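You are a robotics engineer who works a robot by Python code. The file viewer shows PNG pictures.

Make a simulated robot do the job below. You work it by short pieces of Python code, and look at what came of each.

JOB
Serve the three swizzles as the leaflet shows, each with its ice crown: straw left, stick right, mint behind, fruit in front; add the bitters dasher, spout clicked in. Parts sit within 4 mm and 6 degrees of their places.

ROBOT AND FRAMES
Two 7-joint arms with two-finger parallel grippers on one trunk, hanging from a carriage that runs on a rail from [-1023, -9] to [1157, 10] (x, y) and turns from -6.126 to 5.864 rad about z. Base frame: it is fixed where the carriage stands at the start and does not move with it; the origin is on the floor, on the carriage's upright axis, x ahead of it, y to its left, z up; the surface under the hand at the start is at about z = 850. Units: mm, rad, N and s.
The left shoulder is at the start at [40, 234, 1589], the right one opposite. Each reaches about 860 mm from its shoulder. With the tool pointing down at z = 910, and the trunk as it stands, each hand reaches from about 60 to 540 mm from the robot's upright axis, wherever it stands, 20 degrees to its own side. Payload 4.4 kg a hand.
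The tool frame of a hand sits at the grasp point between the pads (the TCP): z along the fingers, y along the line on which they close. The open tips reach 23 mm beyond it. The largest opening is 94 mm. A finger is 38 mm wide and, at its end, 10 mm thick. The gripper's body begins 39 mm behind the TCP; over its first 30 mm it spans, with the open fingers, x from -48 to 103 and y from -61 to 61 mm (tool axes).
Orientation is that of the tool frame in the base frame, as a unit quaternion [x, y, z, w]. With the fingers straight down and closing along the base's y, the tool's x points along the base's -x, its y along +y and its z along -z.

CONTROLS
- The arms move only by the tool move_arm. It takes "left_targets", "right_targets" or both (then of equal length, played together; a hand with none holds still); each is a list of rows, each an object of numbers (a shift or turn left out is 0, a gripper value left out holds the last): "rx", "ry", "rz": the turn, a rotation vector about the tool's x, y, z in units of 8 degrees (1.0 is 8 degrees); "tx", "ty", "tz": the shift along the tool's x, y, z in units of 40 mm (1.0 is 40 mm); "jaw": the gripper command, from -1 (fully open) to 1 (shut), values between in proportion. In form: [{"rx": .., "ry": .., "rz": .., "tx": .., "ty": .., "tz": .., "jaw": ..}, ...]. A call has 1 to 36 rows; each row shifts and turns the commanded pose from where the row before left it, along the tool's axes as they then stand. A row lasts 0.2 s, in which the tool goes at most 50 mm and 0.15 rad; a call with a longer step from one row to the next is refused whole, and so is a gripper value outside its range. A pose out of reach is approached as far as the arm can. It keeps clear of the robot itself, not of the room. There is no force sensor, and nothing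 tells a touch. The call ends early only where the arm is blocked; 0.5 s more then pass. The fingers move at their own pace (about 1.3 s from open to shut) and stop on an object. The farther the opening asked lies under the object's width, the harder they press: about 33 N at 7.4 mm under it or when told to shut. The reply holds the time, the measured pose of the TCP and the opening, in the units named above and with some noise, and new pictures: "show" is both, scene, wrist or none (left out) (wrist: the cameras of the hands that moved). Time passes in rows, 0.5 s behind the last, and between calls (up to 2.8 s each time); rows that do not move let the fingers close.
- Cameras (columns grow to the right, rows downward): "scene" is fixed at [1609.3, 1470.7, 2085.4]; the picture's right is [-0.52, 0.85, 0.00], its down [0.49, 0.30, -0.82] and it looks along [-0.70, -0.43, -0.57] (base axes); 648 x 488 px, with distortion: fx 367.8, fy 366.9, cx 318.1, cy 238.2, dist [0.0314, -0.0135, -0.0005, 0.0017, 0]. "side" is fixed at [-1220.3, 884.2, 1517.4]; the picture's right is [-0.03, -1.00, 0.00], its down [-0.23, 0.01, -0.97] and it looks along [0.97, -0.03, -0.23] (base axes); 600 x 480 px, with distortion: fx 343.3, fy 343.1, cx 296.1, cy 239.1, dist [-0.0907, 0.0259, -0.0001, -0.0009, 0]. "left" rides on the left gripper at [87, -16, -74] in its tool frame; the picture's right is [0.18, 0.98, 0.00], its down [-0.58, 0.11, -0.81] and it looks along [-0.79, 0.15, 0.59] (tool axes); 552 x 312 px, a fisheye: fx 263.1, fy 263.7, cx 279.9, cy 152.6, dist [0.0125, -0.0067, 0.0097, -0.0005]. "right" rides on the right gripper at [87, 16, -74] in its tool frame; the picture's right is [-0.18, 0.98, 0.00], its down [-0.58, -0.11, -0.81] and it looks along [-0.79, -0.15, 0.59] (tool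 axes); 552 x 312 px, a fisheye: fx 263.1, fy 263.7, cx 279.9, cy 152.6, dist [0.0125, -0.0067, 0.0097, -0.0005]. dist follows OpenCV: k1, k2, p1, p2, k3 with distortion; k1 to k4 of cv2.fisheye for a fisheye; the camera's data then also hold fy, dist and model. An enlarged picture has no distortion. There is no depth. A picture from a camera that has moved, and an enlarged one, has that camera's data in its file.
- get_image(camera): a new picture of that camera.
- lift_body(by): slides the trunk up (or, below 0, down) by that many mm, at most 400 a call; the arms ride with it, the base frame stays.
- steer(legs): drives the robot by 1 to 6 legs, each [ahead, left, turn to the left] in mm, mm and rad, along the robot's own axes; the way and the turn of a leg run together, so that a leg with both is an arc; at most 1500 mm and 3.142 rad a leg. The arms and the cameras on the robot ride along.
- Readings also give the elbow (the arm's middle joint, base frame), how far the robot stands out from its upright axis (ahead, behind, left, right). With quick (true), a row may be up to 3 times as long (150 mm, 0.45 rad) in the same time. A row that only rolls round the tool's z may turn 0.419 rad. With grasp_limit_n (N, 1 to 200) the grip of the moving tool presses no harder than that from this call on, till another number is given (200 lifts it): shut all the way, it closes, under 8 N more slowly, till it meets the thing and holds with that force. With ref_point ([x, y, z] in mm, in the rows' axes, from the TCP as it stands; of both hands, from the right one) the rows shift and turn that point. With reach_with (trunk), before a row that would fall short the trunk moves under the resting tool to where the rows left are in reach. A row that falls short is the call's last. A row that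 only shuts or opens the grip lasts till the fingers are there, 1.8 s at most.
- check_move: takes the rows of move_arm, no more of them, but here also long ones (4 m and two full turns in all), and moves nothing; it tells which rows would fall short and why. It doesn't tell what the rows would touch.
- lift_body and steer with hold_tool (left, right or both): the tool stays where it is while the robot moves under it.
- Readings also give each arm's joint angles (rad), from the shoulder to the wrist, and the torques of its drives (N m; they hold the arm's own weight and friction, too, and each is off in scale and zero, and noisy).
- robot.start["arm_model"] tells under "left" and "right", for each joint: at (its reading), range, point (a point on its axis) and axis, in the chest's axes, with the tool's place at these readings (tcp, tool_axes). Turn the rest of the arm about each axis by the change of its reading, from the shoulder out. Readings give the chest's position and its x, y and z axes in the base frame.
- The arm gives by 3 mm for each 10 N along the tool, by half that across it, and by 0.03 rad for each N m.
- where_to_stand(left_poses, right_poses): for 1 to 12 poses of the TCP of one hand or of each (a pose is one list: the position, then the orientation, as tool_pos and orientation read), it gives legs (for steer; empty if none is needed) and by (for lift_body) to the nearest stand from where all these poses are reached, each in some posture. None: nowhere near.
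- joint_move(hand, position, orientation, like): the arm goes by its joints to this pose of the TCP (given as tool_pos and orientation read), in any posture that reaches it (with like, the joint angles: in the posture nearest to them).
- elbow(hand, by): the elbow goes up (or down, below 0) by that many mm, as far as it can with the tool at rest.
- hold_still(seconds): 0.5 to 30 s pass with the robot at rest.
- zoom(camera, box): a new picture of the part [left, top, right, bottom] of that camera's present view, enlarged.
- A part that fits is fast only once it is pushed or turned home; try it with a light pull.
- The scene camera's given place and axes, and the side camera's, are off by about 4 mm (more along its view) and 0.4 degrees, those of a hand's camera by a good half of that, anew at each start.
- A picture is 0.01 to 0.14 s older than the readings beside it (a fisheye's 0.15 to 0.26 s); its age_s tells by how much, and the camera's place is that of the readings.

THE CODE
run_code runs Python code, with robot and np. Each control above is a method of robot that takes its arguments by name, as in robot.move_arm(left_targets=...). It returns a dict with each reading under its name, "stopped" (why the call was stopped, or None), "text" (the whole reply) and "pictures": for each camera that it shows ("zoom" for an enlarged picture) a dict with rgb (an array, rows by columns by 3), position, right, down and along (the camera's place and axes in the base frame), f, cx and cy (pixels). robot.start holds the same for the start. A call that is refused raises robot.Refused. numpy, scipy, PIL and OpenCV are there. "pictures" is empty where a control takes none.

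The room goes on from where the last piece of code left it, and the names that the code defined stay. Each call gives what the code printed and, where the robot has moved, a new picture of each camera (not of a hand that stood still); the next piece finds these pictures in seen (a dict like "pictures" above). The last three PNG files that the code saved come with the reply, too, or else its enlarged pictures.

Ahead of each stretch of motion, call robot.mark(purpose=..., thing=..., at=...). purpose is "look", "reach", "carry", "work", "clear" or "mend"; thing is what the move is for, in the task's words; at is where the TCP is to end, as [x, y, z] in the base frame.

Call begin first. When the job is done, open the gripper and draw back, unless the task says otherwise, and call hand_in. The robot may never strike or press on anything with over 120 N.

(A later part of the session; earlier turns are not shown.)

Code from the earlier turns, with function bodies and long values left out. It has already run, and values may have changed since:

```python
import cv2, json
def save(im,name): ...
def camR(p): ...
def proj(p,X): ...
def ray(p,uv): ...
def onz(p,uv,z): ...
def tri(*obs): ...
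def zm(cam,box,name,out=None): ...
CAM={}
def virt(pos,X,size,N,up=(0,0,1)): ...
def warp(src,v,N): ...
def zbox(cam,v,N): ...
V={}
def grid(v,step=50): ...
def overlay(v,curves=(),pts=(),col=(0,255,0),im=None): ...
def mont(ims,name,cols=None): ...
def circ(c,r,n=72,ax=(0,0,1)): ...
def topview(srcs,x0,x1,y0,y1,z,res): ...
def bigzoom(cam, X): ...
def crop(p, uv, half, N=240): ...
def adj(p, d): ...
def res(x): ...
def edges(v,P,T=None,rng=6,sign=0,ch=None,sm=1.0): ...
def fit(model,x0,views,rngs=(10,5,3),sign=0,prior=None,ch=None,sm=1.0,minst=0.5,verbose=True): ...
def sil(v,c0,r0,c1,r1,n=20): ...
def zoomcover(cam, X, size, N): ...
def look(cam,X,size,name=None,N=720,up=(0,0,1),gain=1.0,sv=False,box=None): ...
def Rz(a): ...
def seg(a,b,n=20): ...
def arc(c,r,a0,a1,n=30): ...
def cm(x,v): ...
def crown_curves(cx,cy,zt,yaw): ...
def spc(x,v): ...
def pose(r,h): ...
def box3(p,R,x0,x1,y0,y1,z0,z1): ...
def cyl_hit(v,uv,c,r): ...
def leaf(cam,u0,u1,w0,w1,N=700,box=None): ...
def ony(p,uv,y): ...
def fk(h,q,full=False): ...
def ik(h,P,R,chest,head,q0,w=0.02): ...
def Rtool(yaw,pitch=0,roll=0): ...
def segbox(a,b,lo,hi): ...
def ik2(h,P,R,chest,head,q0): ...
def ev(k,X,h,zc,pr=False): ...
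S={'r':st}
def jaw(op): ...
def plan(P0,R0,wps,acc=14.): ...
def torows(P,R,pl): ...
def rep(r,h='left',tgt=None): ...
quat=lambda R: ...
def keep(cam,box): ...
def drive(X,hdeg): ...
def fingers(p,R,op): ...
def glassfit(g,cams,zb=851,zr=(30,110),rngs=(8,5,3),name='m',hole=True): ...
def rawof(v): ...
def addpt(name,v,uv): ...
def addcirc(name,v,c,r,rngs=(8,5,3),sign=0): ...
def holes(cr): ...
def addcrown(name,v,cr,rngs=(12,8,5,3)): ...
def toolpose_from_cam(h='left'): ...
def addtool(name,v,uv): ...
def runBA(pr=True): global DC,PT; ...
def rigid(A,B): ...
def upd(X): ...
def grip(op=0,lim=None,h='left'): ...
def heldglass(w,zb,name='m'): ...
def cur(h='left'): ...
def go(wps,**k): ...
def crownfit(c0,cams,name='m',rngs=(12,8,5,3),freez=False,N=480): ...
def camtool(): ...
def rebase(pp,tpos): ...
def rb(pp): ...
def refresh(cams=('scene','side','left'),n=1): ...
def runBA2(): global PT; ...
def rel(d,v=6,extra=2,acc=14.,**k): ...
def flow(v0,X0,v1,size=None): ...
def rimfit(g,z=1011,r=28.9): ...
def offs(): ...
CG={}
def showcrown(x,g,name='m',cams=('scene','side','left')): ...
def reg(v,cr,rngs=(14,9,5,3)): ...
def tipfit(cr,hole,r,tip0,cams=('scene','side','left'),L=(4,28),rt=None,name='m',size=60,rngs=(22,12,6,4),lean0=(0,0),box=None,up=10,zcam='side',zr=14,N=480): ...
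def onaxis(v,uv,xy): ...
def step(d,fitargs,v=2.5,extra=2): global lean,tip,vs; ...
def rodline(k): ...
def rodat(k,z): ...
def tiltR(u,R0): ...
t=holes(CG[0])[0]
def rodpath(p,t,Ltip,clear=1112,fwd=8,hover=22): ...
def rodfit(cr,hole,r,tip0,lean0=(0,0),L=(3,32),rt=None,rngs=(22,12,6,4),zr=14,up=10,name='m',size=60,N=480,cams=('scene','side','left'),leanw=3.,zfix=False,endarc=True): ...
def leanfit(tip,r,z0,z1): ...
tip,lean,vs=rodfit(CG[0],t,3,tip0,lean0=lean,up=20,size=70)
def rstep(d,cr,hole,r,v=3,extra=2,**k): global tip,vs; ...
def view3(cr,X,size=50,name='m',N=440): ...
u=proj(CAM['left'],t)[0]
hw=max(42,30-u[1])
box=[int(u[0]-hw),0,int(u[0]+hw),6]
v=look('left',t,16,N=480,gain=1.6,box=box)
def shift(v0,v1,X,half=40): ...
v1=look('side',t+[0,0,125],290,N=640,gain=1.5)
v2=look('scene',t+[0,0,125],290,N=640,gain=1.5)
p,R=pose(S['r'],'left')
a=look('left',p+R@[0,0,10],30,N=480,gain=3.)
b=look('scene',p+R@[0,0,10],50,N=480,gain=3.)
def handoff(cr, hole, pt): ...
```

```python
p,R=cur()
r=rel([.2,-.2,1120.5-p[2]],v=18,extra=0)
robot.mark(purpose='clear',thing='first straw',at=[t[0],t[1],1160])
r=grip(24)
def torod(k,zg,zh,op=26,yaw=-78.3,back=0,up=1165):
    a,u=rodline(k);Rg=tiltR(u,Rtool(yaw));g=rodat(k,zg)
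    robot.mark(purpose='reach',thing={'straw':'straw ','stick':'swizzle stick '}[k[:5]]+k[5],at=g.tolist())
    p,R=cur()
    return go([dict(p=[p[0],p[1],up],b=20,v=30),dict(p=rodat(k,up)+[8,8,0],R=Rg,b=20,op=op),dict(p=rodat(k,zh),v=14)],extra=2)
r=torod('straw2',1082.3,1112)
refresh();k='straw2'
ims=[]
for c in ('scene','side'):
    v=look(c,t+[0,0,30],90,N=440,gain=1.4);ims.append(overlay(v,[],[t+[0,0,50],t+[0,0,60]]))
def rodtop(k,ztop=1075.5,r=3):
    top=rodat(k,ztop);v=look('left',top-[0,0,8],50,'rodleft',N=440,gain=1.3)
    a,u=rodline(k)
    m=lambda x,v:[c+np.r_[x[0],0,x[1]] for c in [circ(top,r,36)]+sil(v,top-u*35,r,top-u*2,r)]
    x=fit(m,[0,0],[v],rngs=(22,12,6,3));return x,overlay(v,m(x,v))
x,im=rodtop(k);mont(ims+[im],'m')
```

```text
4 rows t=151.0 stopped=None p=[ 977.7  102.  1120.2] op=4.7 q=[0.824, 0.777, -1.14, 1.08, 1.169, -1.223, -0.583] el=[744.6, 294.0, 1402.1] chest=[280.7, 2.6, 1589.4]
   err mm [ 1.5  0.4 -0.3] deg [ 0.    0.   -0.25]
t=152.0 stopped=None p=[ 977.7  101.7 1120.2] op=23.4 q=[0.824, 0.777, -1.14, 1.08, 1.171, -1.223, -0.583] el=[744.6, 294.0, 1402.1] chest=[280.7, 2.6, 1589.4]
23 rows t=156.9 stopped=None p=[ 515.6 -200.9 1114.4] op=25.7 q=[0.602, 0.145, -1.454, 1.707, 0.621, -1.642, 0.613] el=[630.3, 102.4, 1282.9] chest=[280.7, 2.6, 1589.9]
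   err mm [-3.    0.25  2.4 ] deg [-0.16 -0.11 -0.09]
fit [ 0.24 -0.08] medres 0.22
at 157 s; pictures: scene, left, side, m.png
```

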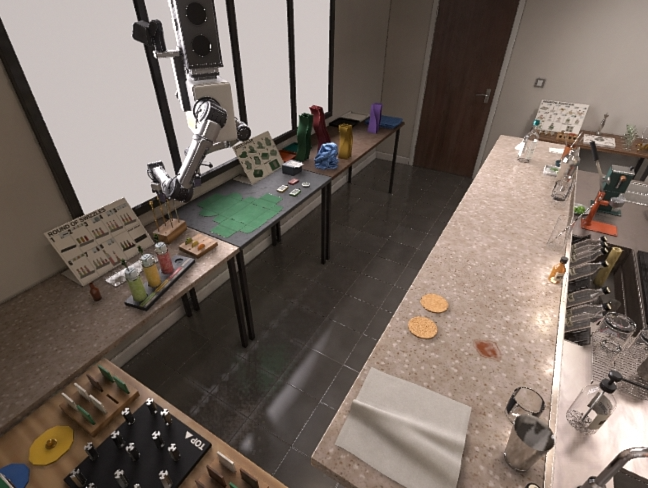

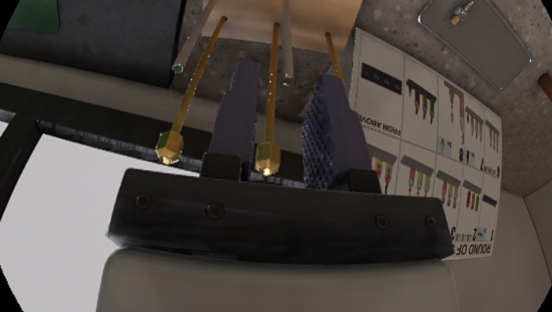

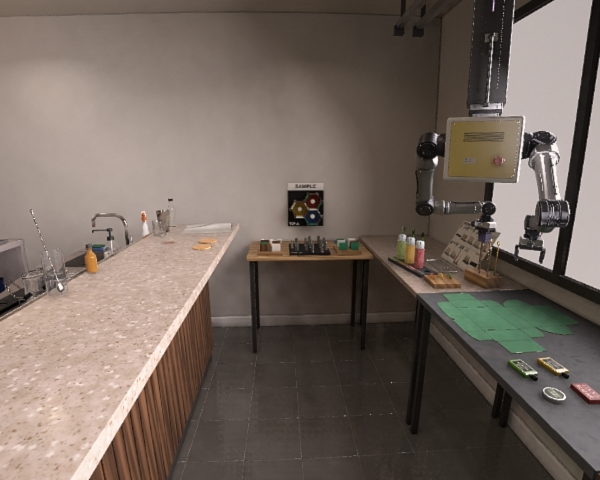

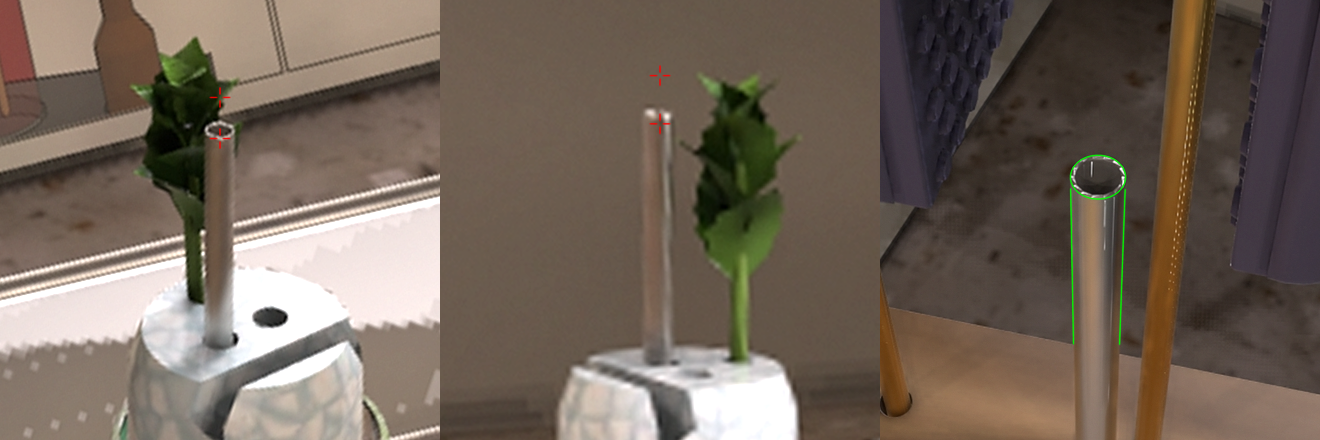

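```python
def pickrod(k,x,zg,lim=15):
    g=rodat(k,zg)+[x[0],0,x[1]]
    go([dict(p=g,v=14)]);return grip(0,lim=lim)
def toglass(i,hi,k,Lt,hover=14,clear=1112):
    global t,p,R
    p,R=cur();t=holes(CG[i])[hi]
    robot.mark(purpose='carry',thing=f"{'straw into the left' if hi==0 else 'swizzle stick into the right'} hole of the {['absinthe','pineapple','cherry'][i]} crown",at=[t[0],t[1],1120])
    r=go(rodpath(p,t,Lt,hover=hover,clear=clear),extra=2);refresh();p,R=pose(S['r'],'left');return r
r=pickrod(k,x,1083.5)
Lt=S['r']['left_tool_pos'][2]-860.5
r=toglass(1,0,k,Lt,hover=17)
tip0=p+R@[0,0,Lt]
lean=leanfit(tip0,3,1100,1240)
tip,l,vs=rodfit(CG[1],t,3,tip0,lean0=lean,up=16,size=70,zr=22)
```

```text
3 rows t=157.9 stopped=None p=[ 519.1 -200.7 1083.6] op=25.7 q=[0.59, 0.145, -1.484, 1.627, 0.604, -1.559, 0.59] el=[626.5, 102.2, 1276.8] chest=[280.7, 2.6, 1589.9]
   err mm [ 0.28 -0.03  0.18] deg [-0.16 -0.11 -0.09]
t=159.7 stopped=None p=[ 519.  -200.7 1083.6] op=4.8 q=[0.59, 0.145, -1.485, 1.627, 0.604, -1.559, 0.59] el=[626.5, 102.2, 1276.8] chest=[280.7, 2.6, 1589.9]
25 rows t=164.8 stopped=None p=[ 878.4   82.3 1274.1] op=4.8 q=[0.939, 1.056, -1.169, 1.799, 1.25, -1.48, -0.147] el=[735.6, 372.9, 1471.3] chest=[280.7, 2.6, 1589.2]
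   err mm [ 2.69  0.94 -3.57] deg [-0.29  0.38 -0.25]
lean deg [ 0.17 -0.13] bottom [877.36  81.58]
 reg scene [0.04 0.  ]; reg side [-0.14  0.11]; reg left [0.52 0.24];
tip-hole [ 0.63  2.99 14.03] (outline only [0.61 3.  ] ) lean [ 0.16 -0.05]
at 165 s; pictures: scene, left, side, m.png
```

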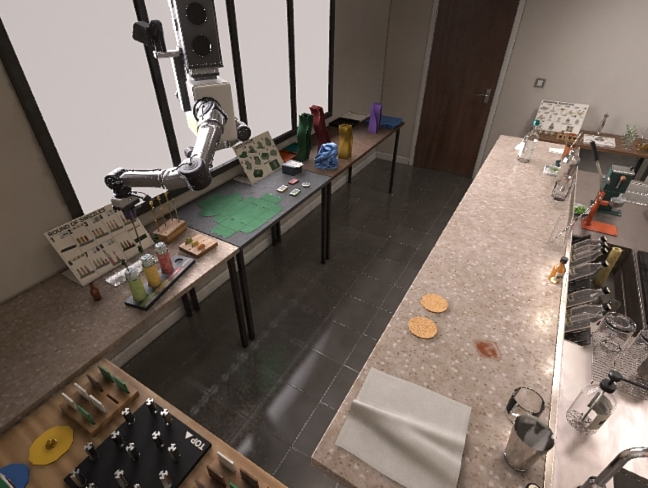

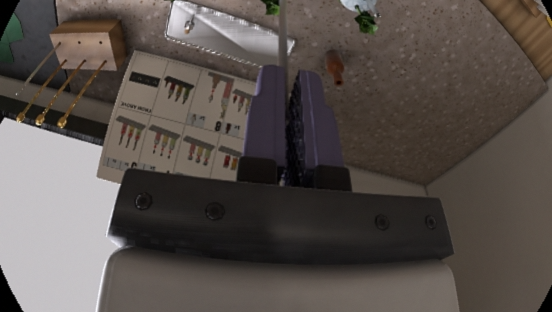

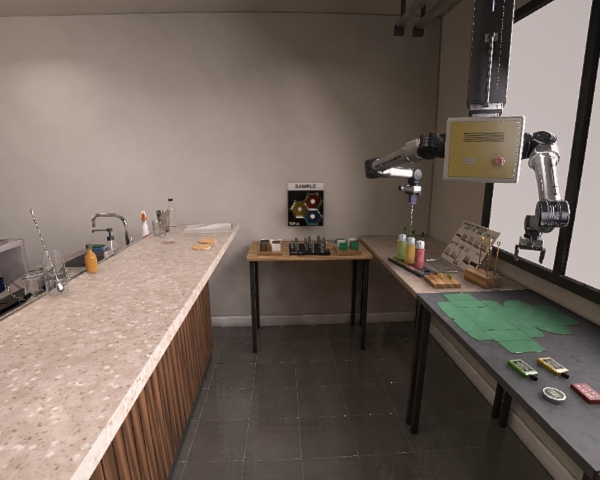

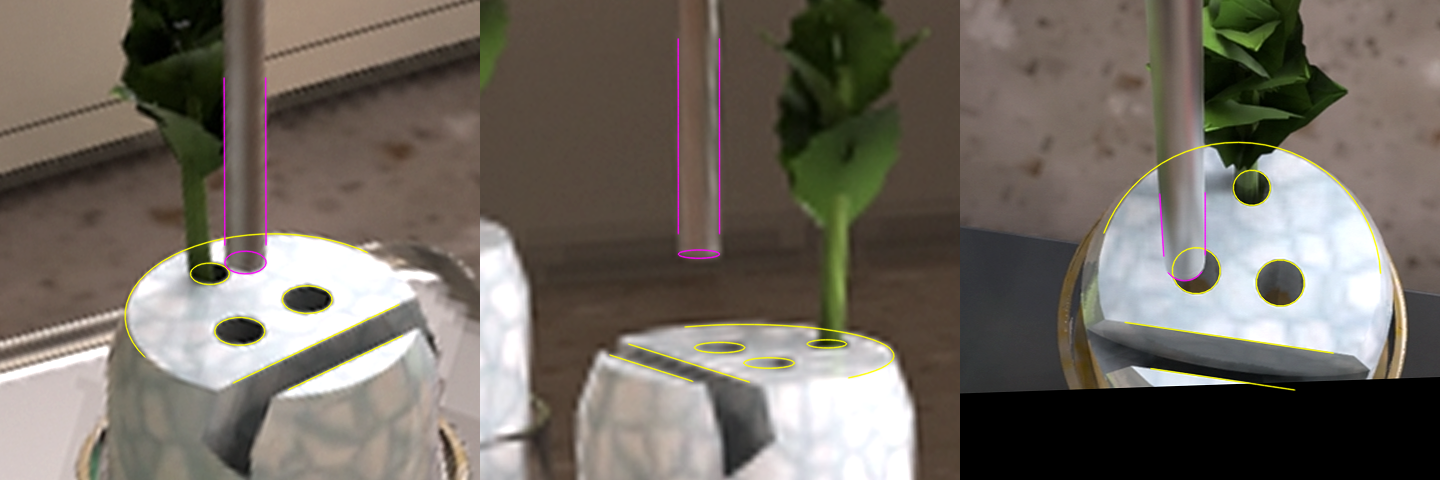

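```python
d=(t-tip)*.88
rstep([[d[0],d[1],-5],[d[0],d[1],-11]],CG[1],t,3,v=3.5)
```

```text
6 rows t=166.1 stopped=None p=[ 876.2   79.8 1263.3] op=4.8 q=[0.923, 1.044, -1.176, 1.787, 1.234, -1.463, -0.147] el=[734.0, 374.2, 1468.9] chest=[280.6, 2.6, 1589.2]
   err mm [-1.65  0.13  0.2 ] deg [-0.07 -0.09  0.  ]
 reg scene [-0.04  0.02]; reg side [0.2  0.01]; reg left [-0.69  0.13];
tip-hole [0.03 0.25 3.33] (outline only [0.02 0.46] ) lean [-0.01  0.43]
   asked [ -0.55  -2.63 -11.  ] got [ -0.6   -2.75 -10.7 ]
at 166 s; pictures: scene, left, side, m.png
```

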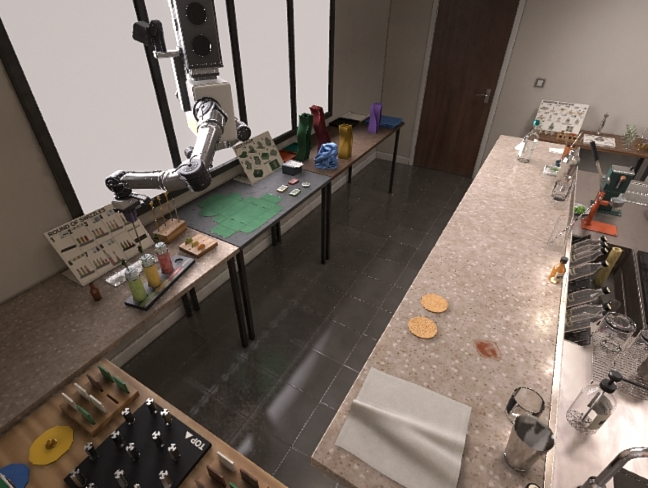

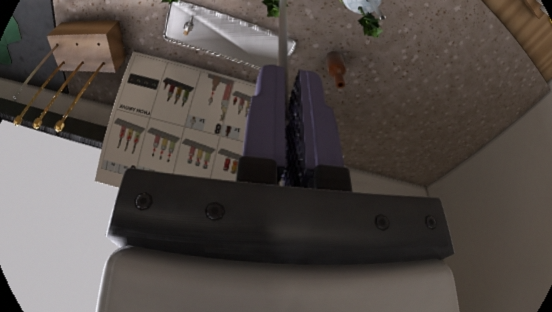

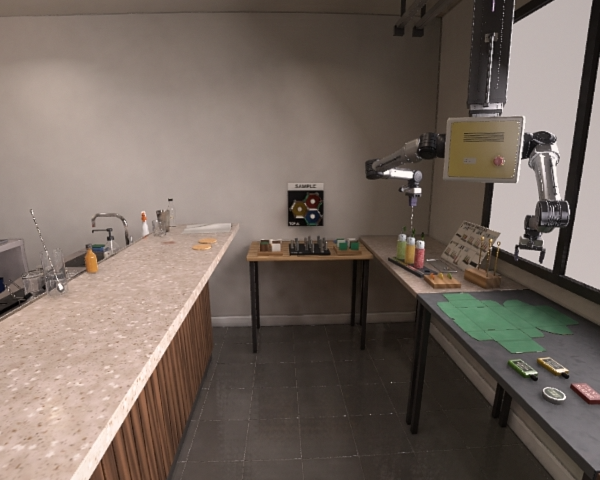

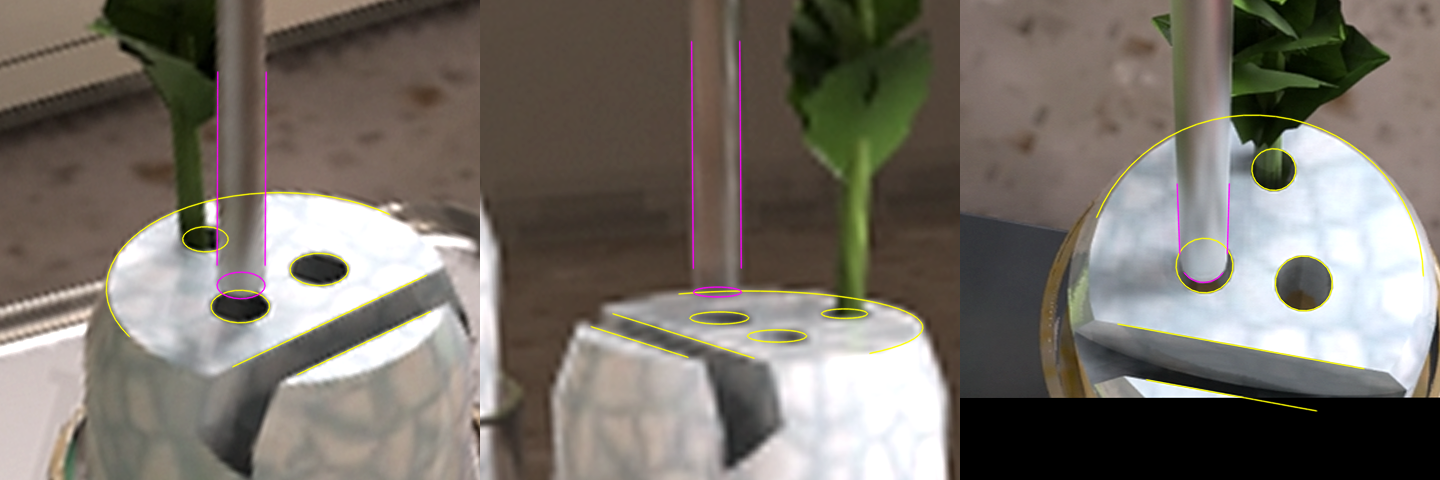

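```python
def subshift(a,b,c,half):
    u=np.round(c).astype(int);T=a[u[1]-half:u[1]+half,u[0]-half:u[0]+half]
    m=cv2.matchTemplate(b,T,cv2.TM_CCOEFF_NORMED);_,s,_,l=cv2.minMaxLoc(m)
    return np.array(l)-(u-half),s
def enter(cr,t,d,depth=5,top=None):
    p,R=pose(S['r'],'left');X=p+R@[0,0,10]
    a=look('side',X,90,N=540,gain=1.5);ga=look('left',p+R@(top if top is not None else [0,0,8]),30,N=300,gain=2.5)
    h=tip[2]-t[2]
    rel([d[0],d[1],-(h+depth)],v=2.5);refresh()
    b=look('side',X,90,N=540,gain=1.5);p,R=pose(S['r'],'left');gb=look('left',p+R@(top if top is not None else [0,0,8]),30,N=300,gain=2.5)
    sh,s=subshift(a['rgb'],b['rgb'],[270,250],110);dz=sh[1]/6/np.cos(np.radians(6))
    print('hand sank',round(dz,1),'of',round(h+depth,1),'-> depth',round(dz-h,1),'match',round(s,2))
    view3(cr,t+[0,0,5],size=40,N=360,name='m');mont([ga['rgb'],gb['rgb']],'m2')
    return dz-h
dep=enter(CG[1],t,[0,-.1])
```

```text
6 rows t=167.4 stopped=None p=[ 877.6   78.5 1255.1] op=4.8 q=[0.913, 1.038, -1.18, 1.777, 1.225, -1.449, -0.15] el=[733.3, 369.7, 1467.8] chest=[280.7, 2.6, 1589.2]
   err mm [ 1.4  -1.2   0.13] deg [0. 0. 0.]
hand sank 8.5 of 8.3 -> depth 5.2 match 1.0
at 167 s; pictures: scene, left, side, m.png, m2.png
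```

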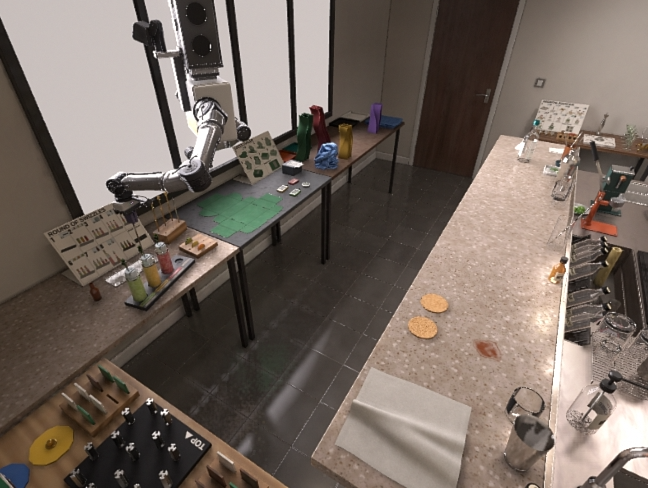

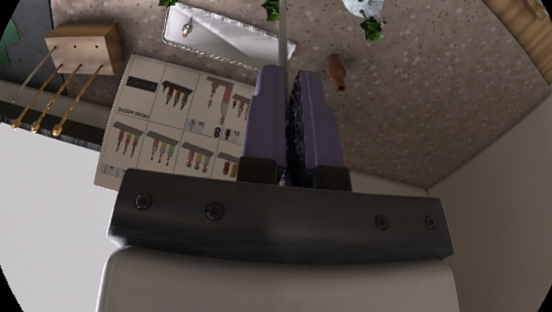

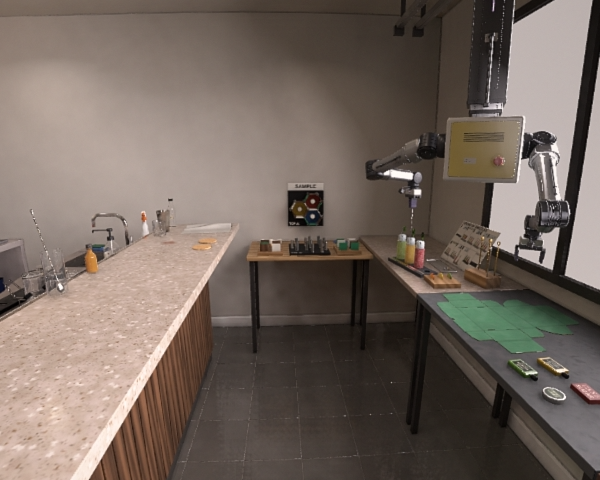

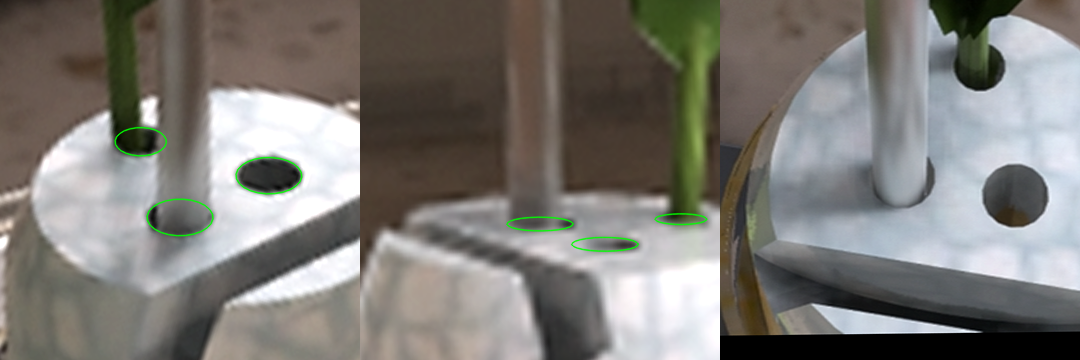

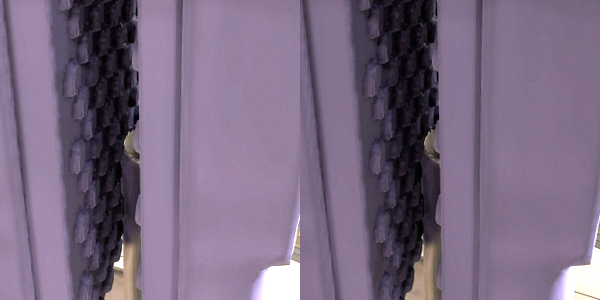

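```python
def finish(d,zend,what,op=24):
    p,R=cur()
    rel([[d[0],d[1],-8],[d[0],d[1],zend-p[2]]],v=22,extra=0)
    robot.mark(purpose='clear',thing=what,at=[t[0],t[1],1165])
    return grip(op)
r=finish([0,-.5],1121,'second straw')
k='straw3'
r=torod(k,1083.5,1112)
refresh()
def showglass(i,h=45,size=110,N=440,cams=('scene','side')):
    c=np.array(CG[i][:3]);return [overlay(v,crown_curves(*CG[i])[:5],[c+[0,0,52]]) for v in [look(cam,c+[0,0,h],size,N=N,gain=1.3) for cam in cams]]
x,im=rodtop(k);mont(showglass(1)+[im],'m')
```

```text
8 rows t=169.5 stopped=None p=[ 876.4   79.4 1121.1] op=4.8 q=[0.747, 0.901, -1.237, 1.513, 1.093, -1.215, -0.23] el=[721.2, 338.8, 1409.0] chest=[280.7, 2.6, 1589.2]
   err mm [-1.2  1.4  0.1] deg [0. 0. 0.]
t=170.2 stopped=None p=[ 876.3   79.3 1121. ] op=23.8 q=[0.747, 0.901, -1.237, 1.513, 1.093, -1.215, -0.23] el=[722.8, 337.3, 1411.0] chest=[280.7, 2.6, 1589.2]
22 rows t=175.0 stopped=None p=[ 460.5 -214.5 1108.4] op=25.8 q=[0.592, 0.051, -1.546, 1.674, 0.6, -1.641, 0.73] el=[607.8, 73.2, 1278.4] chest=[280.7, 2.6, 1590.1]
   err mm [ 0.48 -0.83 -3.6 ] deg [-0.14 -0.13  0.39]
fit [-0.26 -0.26] medres 0.47
at 175 s; pictures: scene, left, side, m.png
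```

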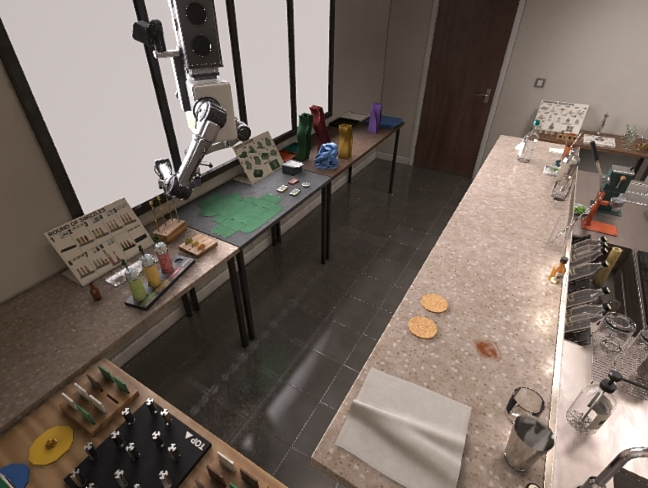

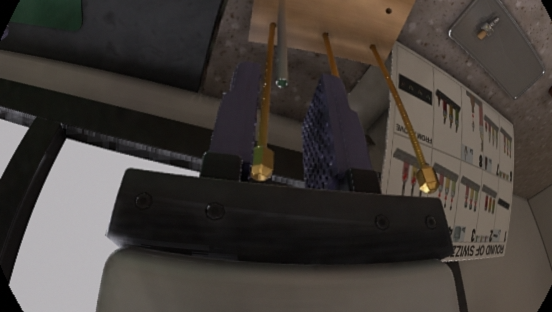

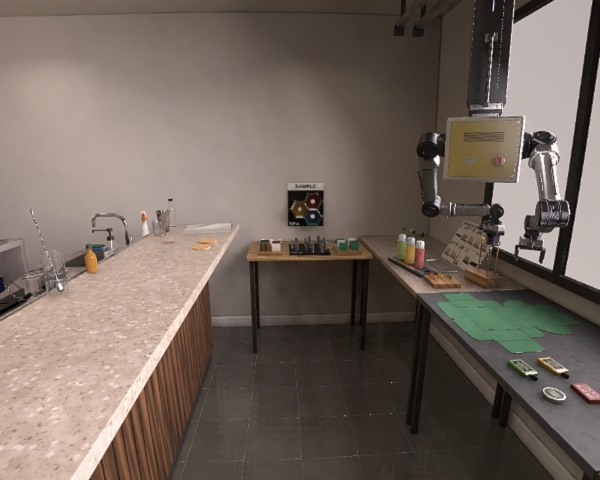

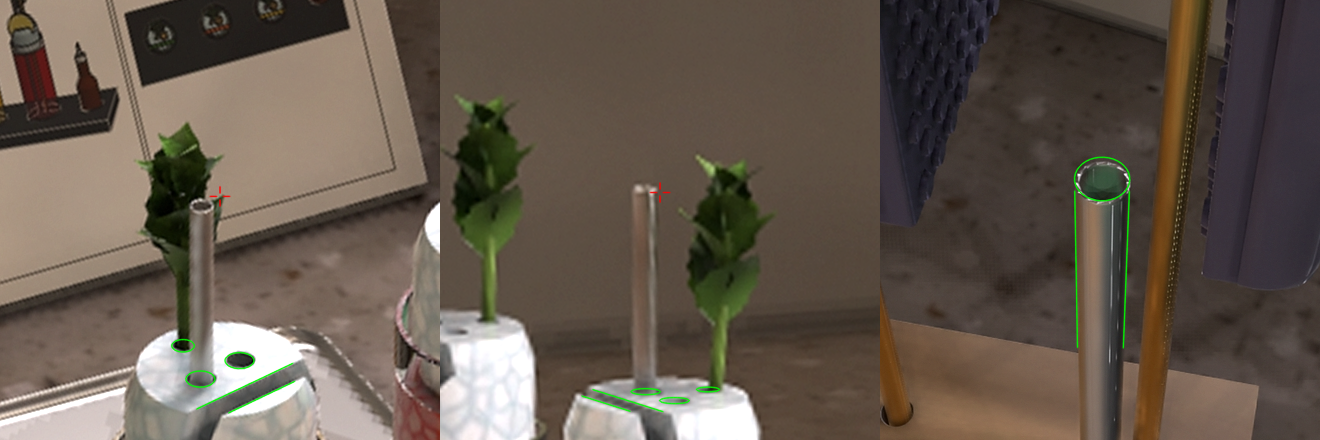

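```python
r=pickrod(k,x,1083.5)
Lt=S['r']['left_tool_pos'][2]-860.5
r=toglass(2,0,k,Lt,hover=17)
tip0=p+R@[0,0,Lt]
lean=leanfit(tip0,3,1100,1240)
tip,l,vs=rodfit(CG[2],t,3,tip0,lean0=lean,up=16,size=70,zr=22)
```

```text
3 rows t=176.0 stopped=None p=[ 461.3 -213.1 1083.4] op=25.8 q=[0.569, 0.054, -1.562, 1.613, 0.578, -1.58, 0.707] el=[601.8, 82.5, 1277.5] chest=[280.7, 2.6, 1590.1]
   err mm [1.6  0.05 0.16] deg [-0.14 -0.13  0.39]
t=178.1 stopped=None p=[ 461.2 -213.4 1083.5] op=4.9 q=[0.571, 0.052, -1.559, 1.607, 0.586, -1.583, 0.703] el=[600.2, 79.8, 1272.5] chest=[280.7, 2.6, 1590.1]
24 rows t=183.0 stopped=None p=[ 776.1   58.1 1281.6] op=4.9 q=[0.937, 1.077, -1.262, 2.124, 1.189, -1.508, 0.18] el=[731.4, 376.8, 1474.9] chest=[280.7, 2.6, 1589.9]
   err mm [-2.16  0.54  4.2 ] deg [ 0.34 -0.13  0.32]
lean deg [-0.17 -0.36] bottom [775.86  60.15]
 reg scene [0.04 0.03]; reg side [-0.43 -0.11]; reg left [ 1.27 -1.64];
tip-hole [-2.96  6.04 21.01] (outline only [-3.11  5.63] ) lean [-0.59 -1.81]
at 183 s; pictures: scene, left, side, m.png
```

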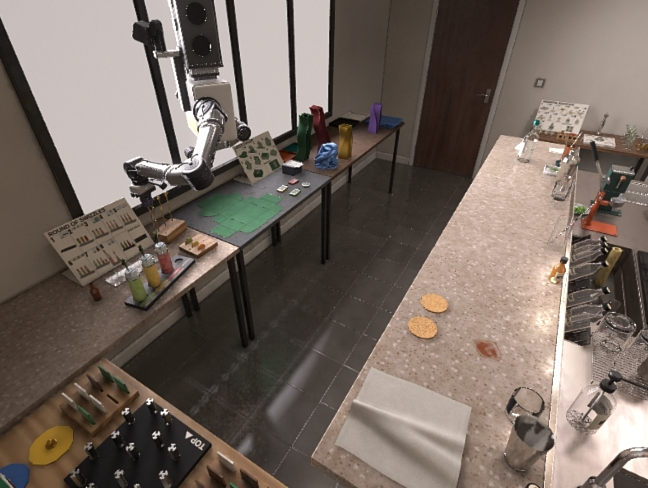

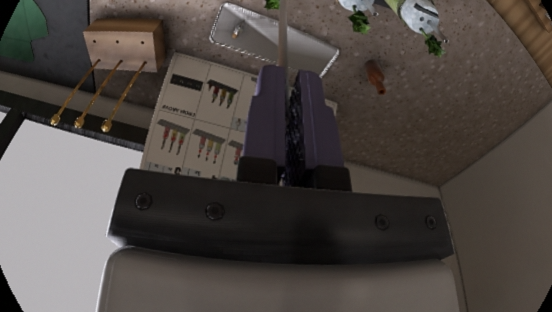

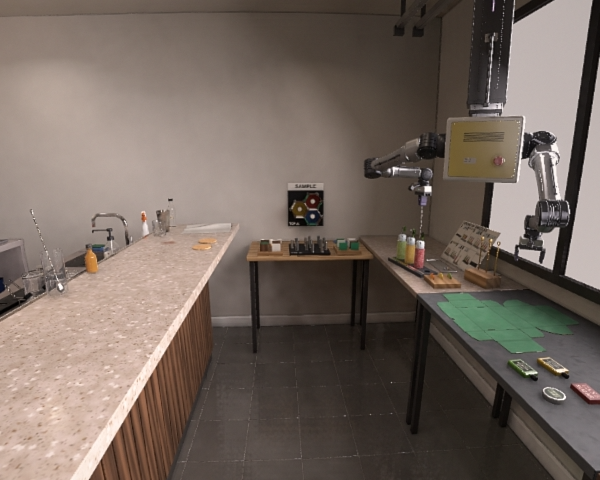

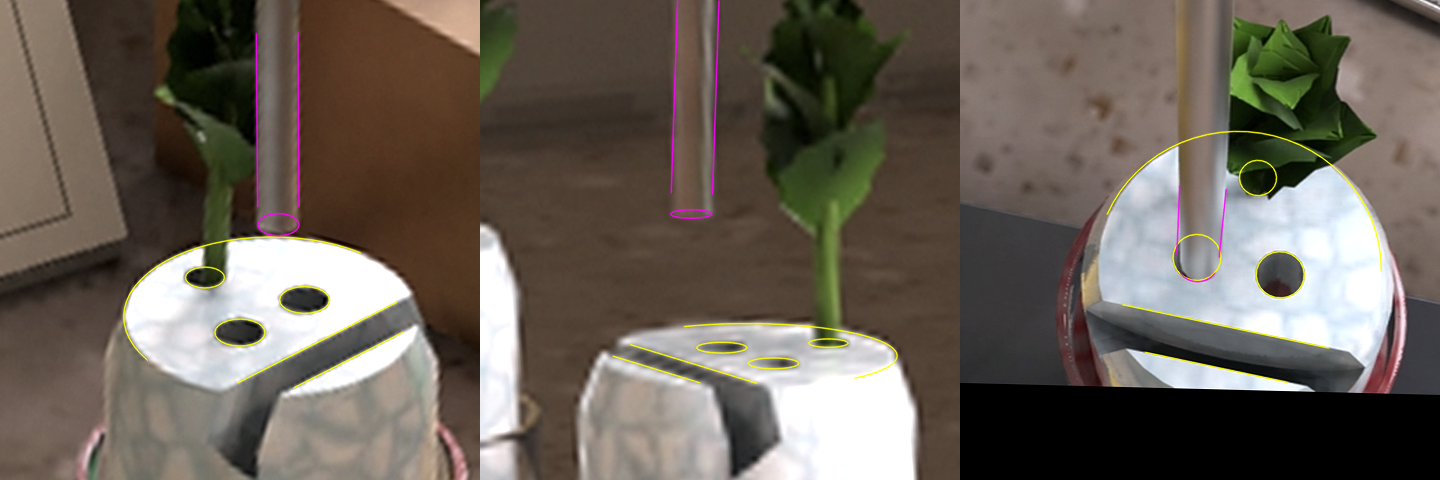

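```python
tip[:2]=t[:2]+[-3.0,5.55]
d=(t-tip)*.95
rstep([[d[0],d[1],-9],[d[0],d[1],-17.7]],CG[2],t,3,v=4,leanw=20)
```

```text
7 rows t=184.5 stopped=None p=[ 779.    53.  1263.3] op=4.9 q=[0.915, 1.051, -1.276, 2.086, 1.157, -1.484, 0.171] el=[733.7, 372.5, 1467.6] chest=[280.7, 2.6, 1589.9]
   err mm [ 0.05  0.17 -0.6 ] deg [ 0.18 -0.14  0.32]
 reg scene [-0.01  0.  ]; reg side [-0.41 -0.06]; reg left [ 0.8  -1.24];
tip-hole [0.36 0.29 2.5 ] (outline only [0.37 0.27] ) lean [-0.18 -0.36]
   asked [  2.85  -5.27 -17.7 ] got [  3.36  -5.26 -18.52]
at 185 s; pictures: scene, left, side, m.png
```

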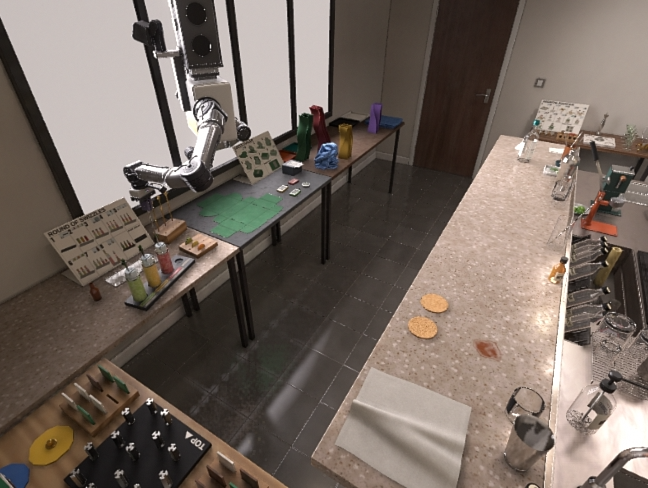

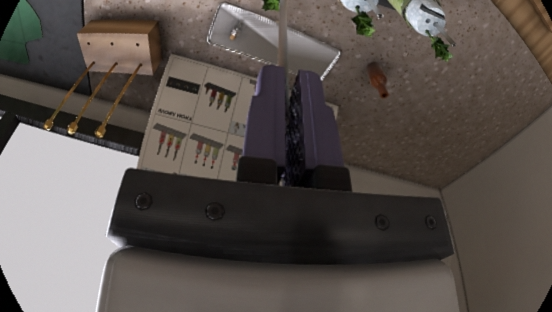

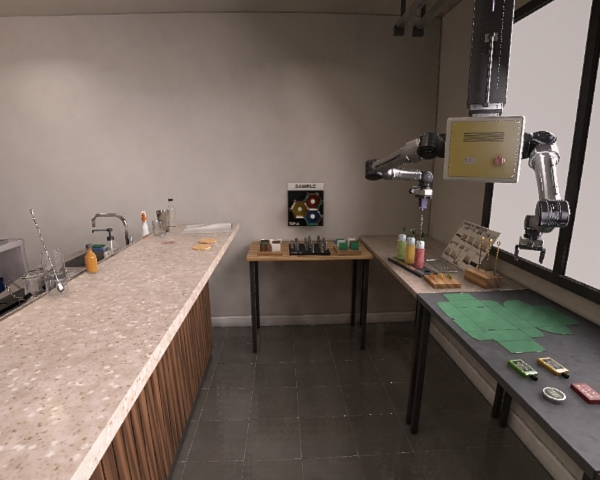

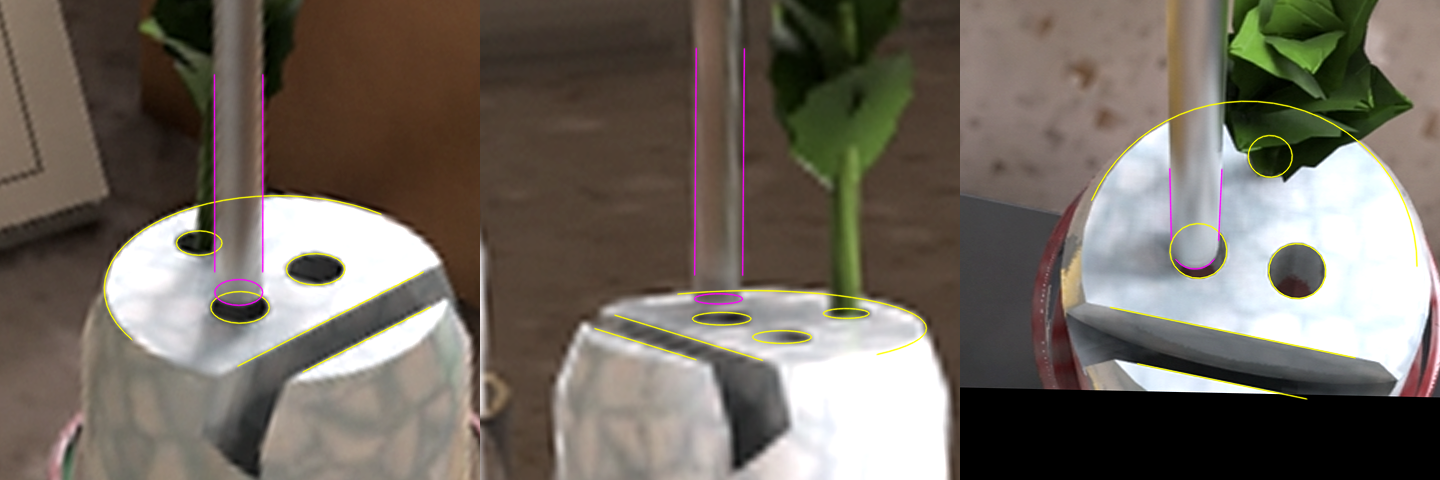

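```python
dep=enter(CG[2],t,[-.45,-.35])
```

```text
6 rows t=185.8 stopped=None p=[ 779.    51.8 1255.1] op=4.9 q=[0.904, 1.044, -1.283, 2.073, 1.143, -1.471, 0.169] el=[731.6, 374.5, 1466.4] chest=[280.6, 2.6, 1589.9]
   err mm [ 0.45 -0.85 -0.7 ] deg [ 0.18 -0.14  0.32]
hand sank 7.7 of 7.5 -> depth 5.2 match 1.0
at 186 s; pictures: scene, left, side, m.png, m2.png
```

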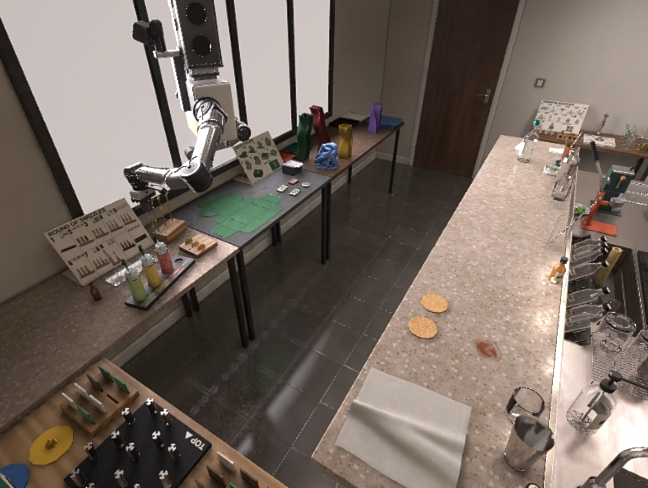

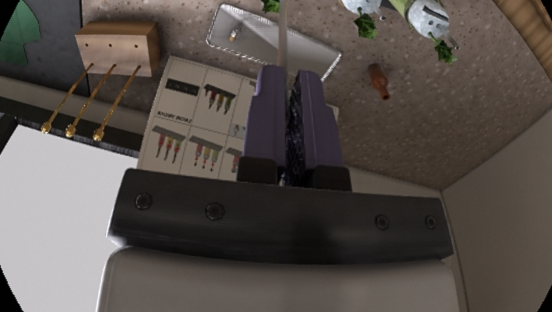

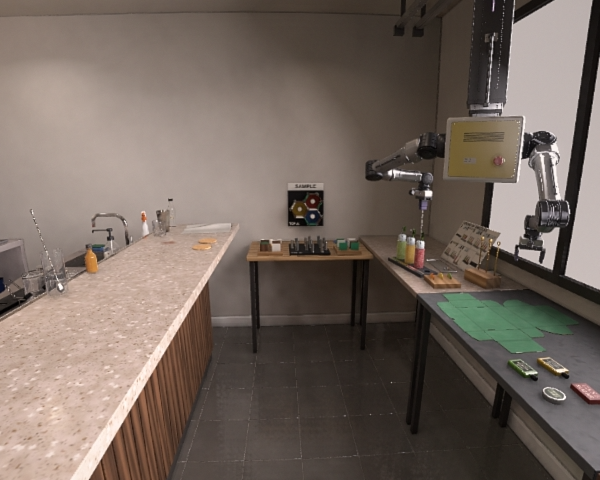

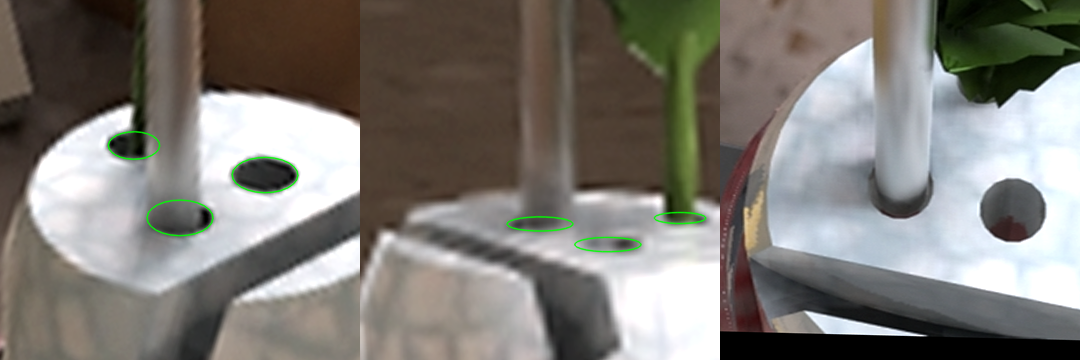

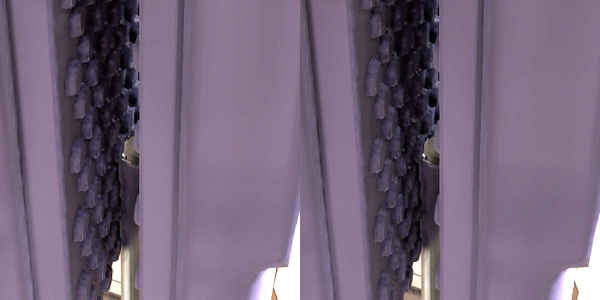

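```python
p,R=cur()
rel([[0,.6,-8],[.3,1.3,1121-p[2]]],v=22,extra=0)
robot.mark(purpose='clear',thing='third straw',at=[t[0],t[1],1165])
r=grip(24)
k='stick1'
r=torod(k,1110,1146,op=36,up=1172)
refresh()
def knob(k):
    c=rodat(k,1095.8);a,u=rodline(k);v=look('left',c-[0,0,6],50,'rodleft',N=440,gain=1.3)
    m=lambda x,v:[q+np.r_[x[0],0,0] for q in sil(v,c-u*40,2.9,c-u*20,2.9)]
    x=fit(m,[0],[v],rngs=(22,12,6,3))
    hexa=lambda z:np.array([c+u*z+8*np.array([np.cos(a),np.sin(a),0])+[x[0],0,0] for a in np.radians(11.7+30+60*np.arange(7))])
    return [x[0],0],overlay(v,m(x,v)+[hexa(-5.5),hexa(5.5)])
x,im=knob(k);mont(showglass(2)+[im],'m')
```

```text
8 rows t=187.8 stopped=None p=[ 780.6   52.5 1119.9] op=4.9 q=[0.724, 0.922, -1.358, 1.801, 0.958, -1.241, 0.096] el=[717.3, 348.7, 1408.3] chest=[280.6, 2.6, 1589.9]
   err mm [ 1.3 -0.6 -1.1] deg [ 0.18 -0.14  0.32]
t=188.8 stopped=None p=[ 778.5   53.  1121.4] op=23.8 q=[0.724, 0.923, -1.358, 1.805, 0.958, -1.243, 0.098] el=[716.0, 350.6, 1406.0] chest=[280.7, 2.6, 1589.9]
16 rows t=192.3 stopped=None p=[ 583.2 -231.5 1144.6] op=35.7 q=[0.78, 0.152, -1.464, 1.627, 0.768, -1.588, 0.576] el=[677.8, 80.0, 1326.9] chest=[280.6, 2.6, 1589.7]
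   err mm [ 2.12 -0.38 -1.4 ] deg [ 0.5  -0.23  0.32]
fit [0.19] medres 0.54
at 192 s; pictures: scene, left, side, m.png
```

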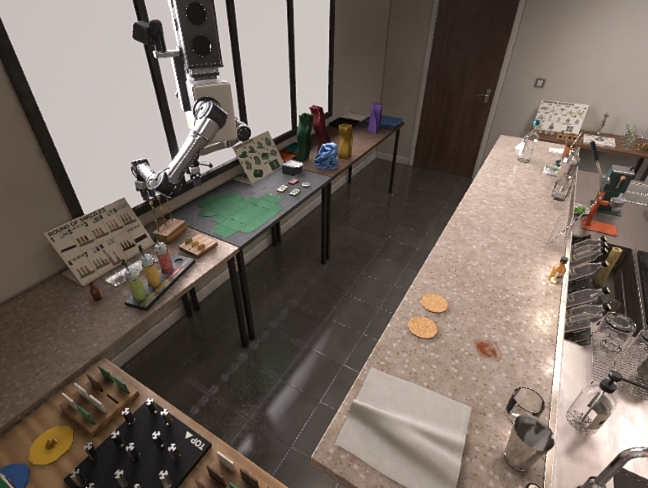

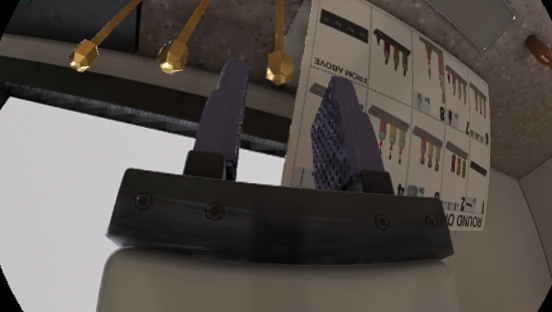

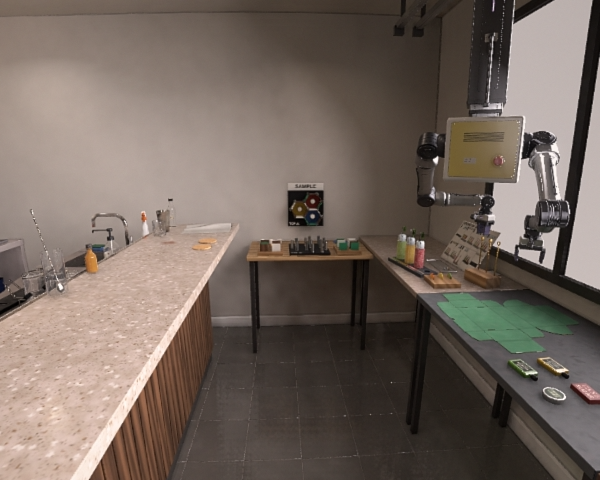

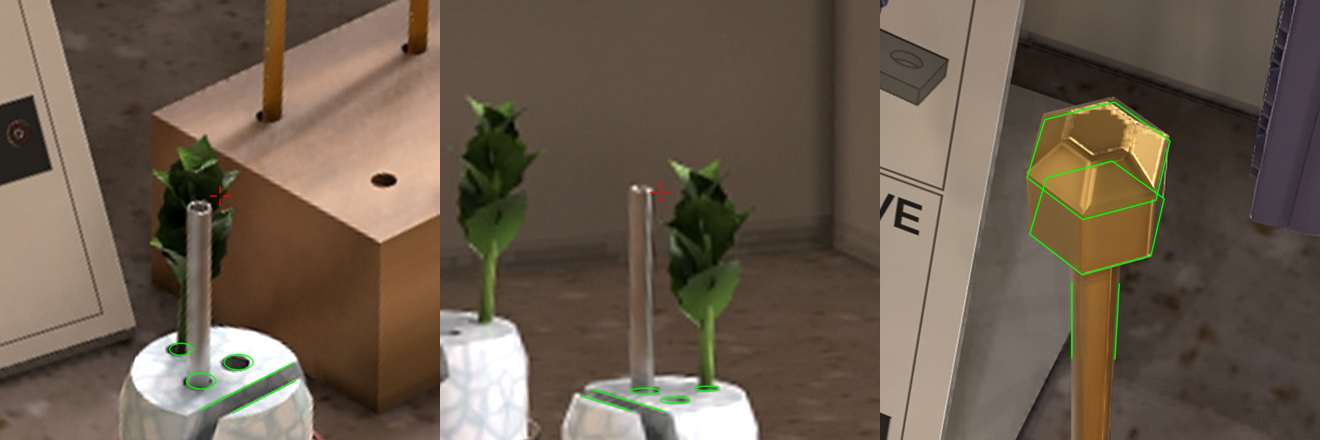

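```python
def pickstick(k,x,zg=1110,lim=15):
    a,u=rodline(k);g=rodat(k,zg)+[x[0],0,0]
    go([dict(p=g,R=tiltR(u,Rtool(-78.3)),v=14)]);return grip(0,lim=lim)
r=pickstick(k,x)
for i in range(3): CG[i],_=crownfit(CG[i],('scene',),name=None,rngs=(6,4,3))
Lt=S['r']['left_tool_pos'][2]-860.5
r=toglass(0,1,k,Lt,hover=19,clear=1114)
tip0=p+R@[0,0,Lt]
ims=[look(c,t+[0,0,20],70,'rod'+c,N=480,gain=1.3)['rgb'] for c in ('scene','side')];mont(ims,'m2')
lean=leanfit(tip0,2.9,1105,1260)
tip,l,vs=rodfit(CG[0],t,2.9,tip0,lean0=lean,up=16,size=70,zr=26,leanw=20,endarc=False)
```

```text
4 rows t=193.4 stopped=None p=[ 581.9 -231.  1110.5] op=35.7 q=[0.742, 0.145, -1.487, 1.552, 0.726, -1.504, 0.539] el=[660.8, 82.5, 1312.5] chest=[280.6, 2.6, 1589.7]
   err mm [-0.19  0.39  0.5 ] deg [-0.08 -0.05 -0.17]
t=195.3 stopped=None p=[ 582.  -230.9 1110.4] op=14.9 q=[0.742, 0.145, -1.487, 1.552, 0.726, -1.504, 0.539] el=[660.8, 82.5, 1312.5] chest=[280.7, 2.6, 1589.7]
fit [970.23  99.63  12.85] medres 0.27
fit [869.52  77.06  12.52] medres 0.38
fit [773.44  53.28  12.37] medres 0.3
26 rows t=200.6 stopped=None p=[ 965.2  100.  1304.7] op=14.8 q=[1.075, 1.005, -1.183, 1.501, 1.316, -1.506, -0.391] el=[754.9, 348.8, 1493.4] chest=[280.7, 2.6, 1589.9]
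   err mm [ 1.93 -0.92 -1.77] deg [-0.38 -0.29 -0.25]
lean deg [-0.14  0.38] bottom [965.7   99.66]
 reg scene [0.02 0.03]; reg side [ 0.15 -0.02]; reg left [ 0.77 -1.08];
tip-hole [ 1.95  1.19 18.53] (outline only [2.01 1.2 ] ) lean [-0.13  0.37]
at 201 s; pictures: scene, left, side, m2.png, m.png
```

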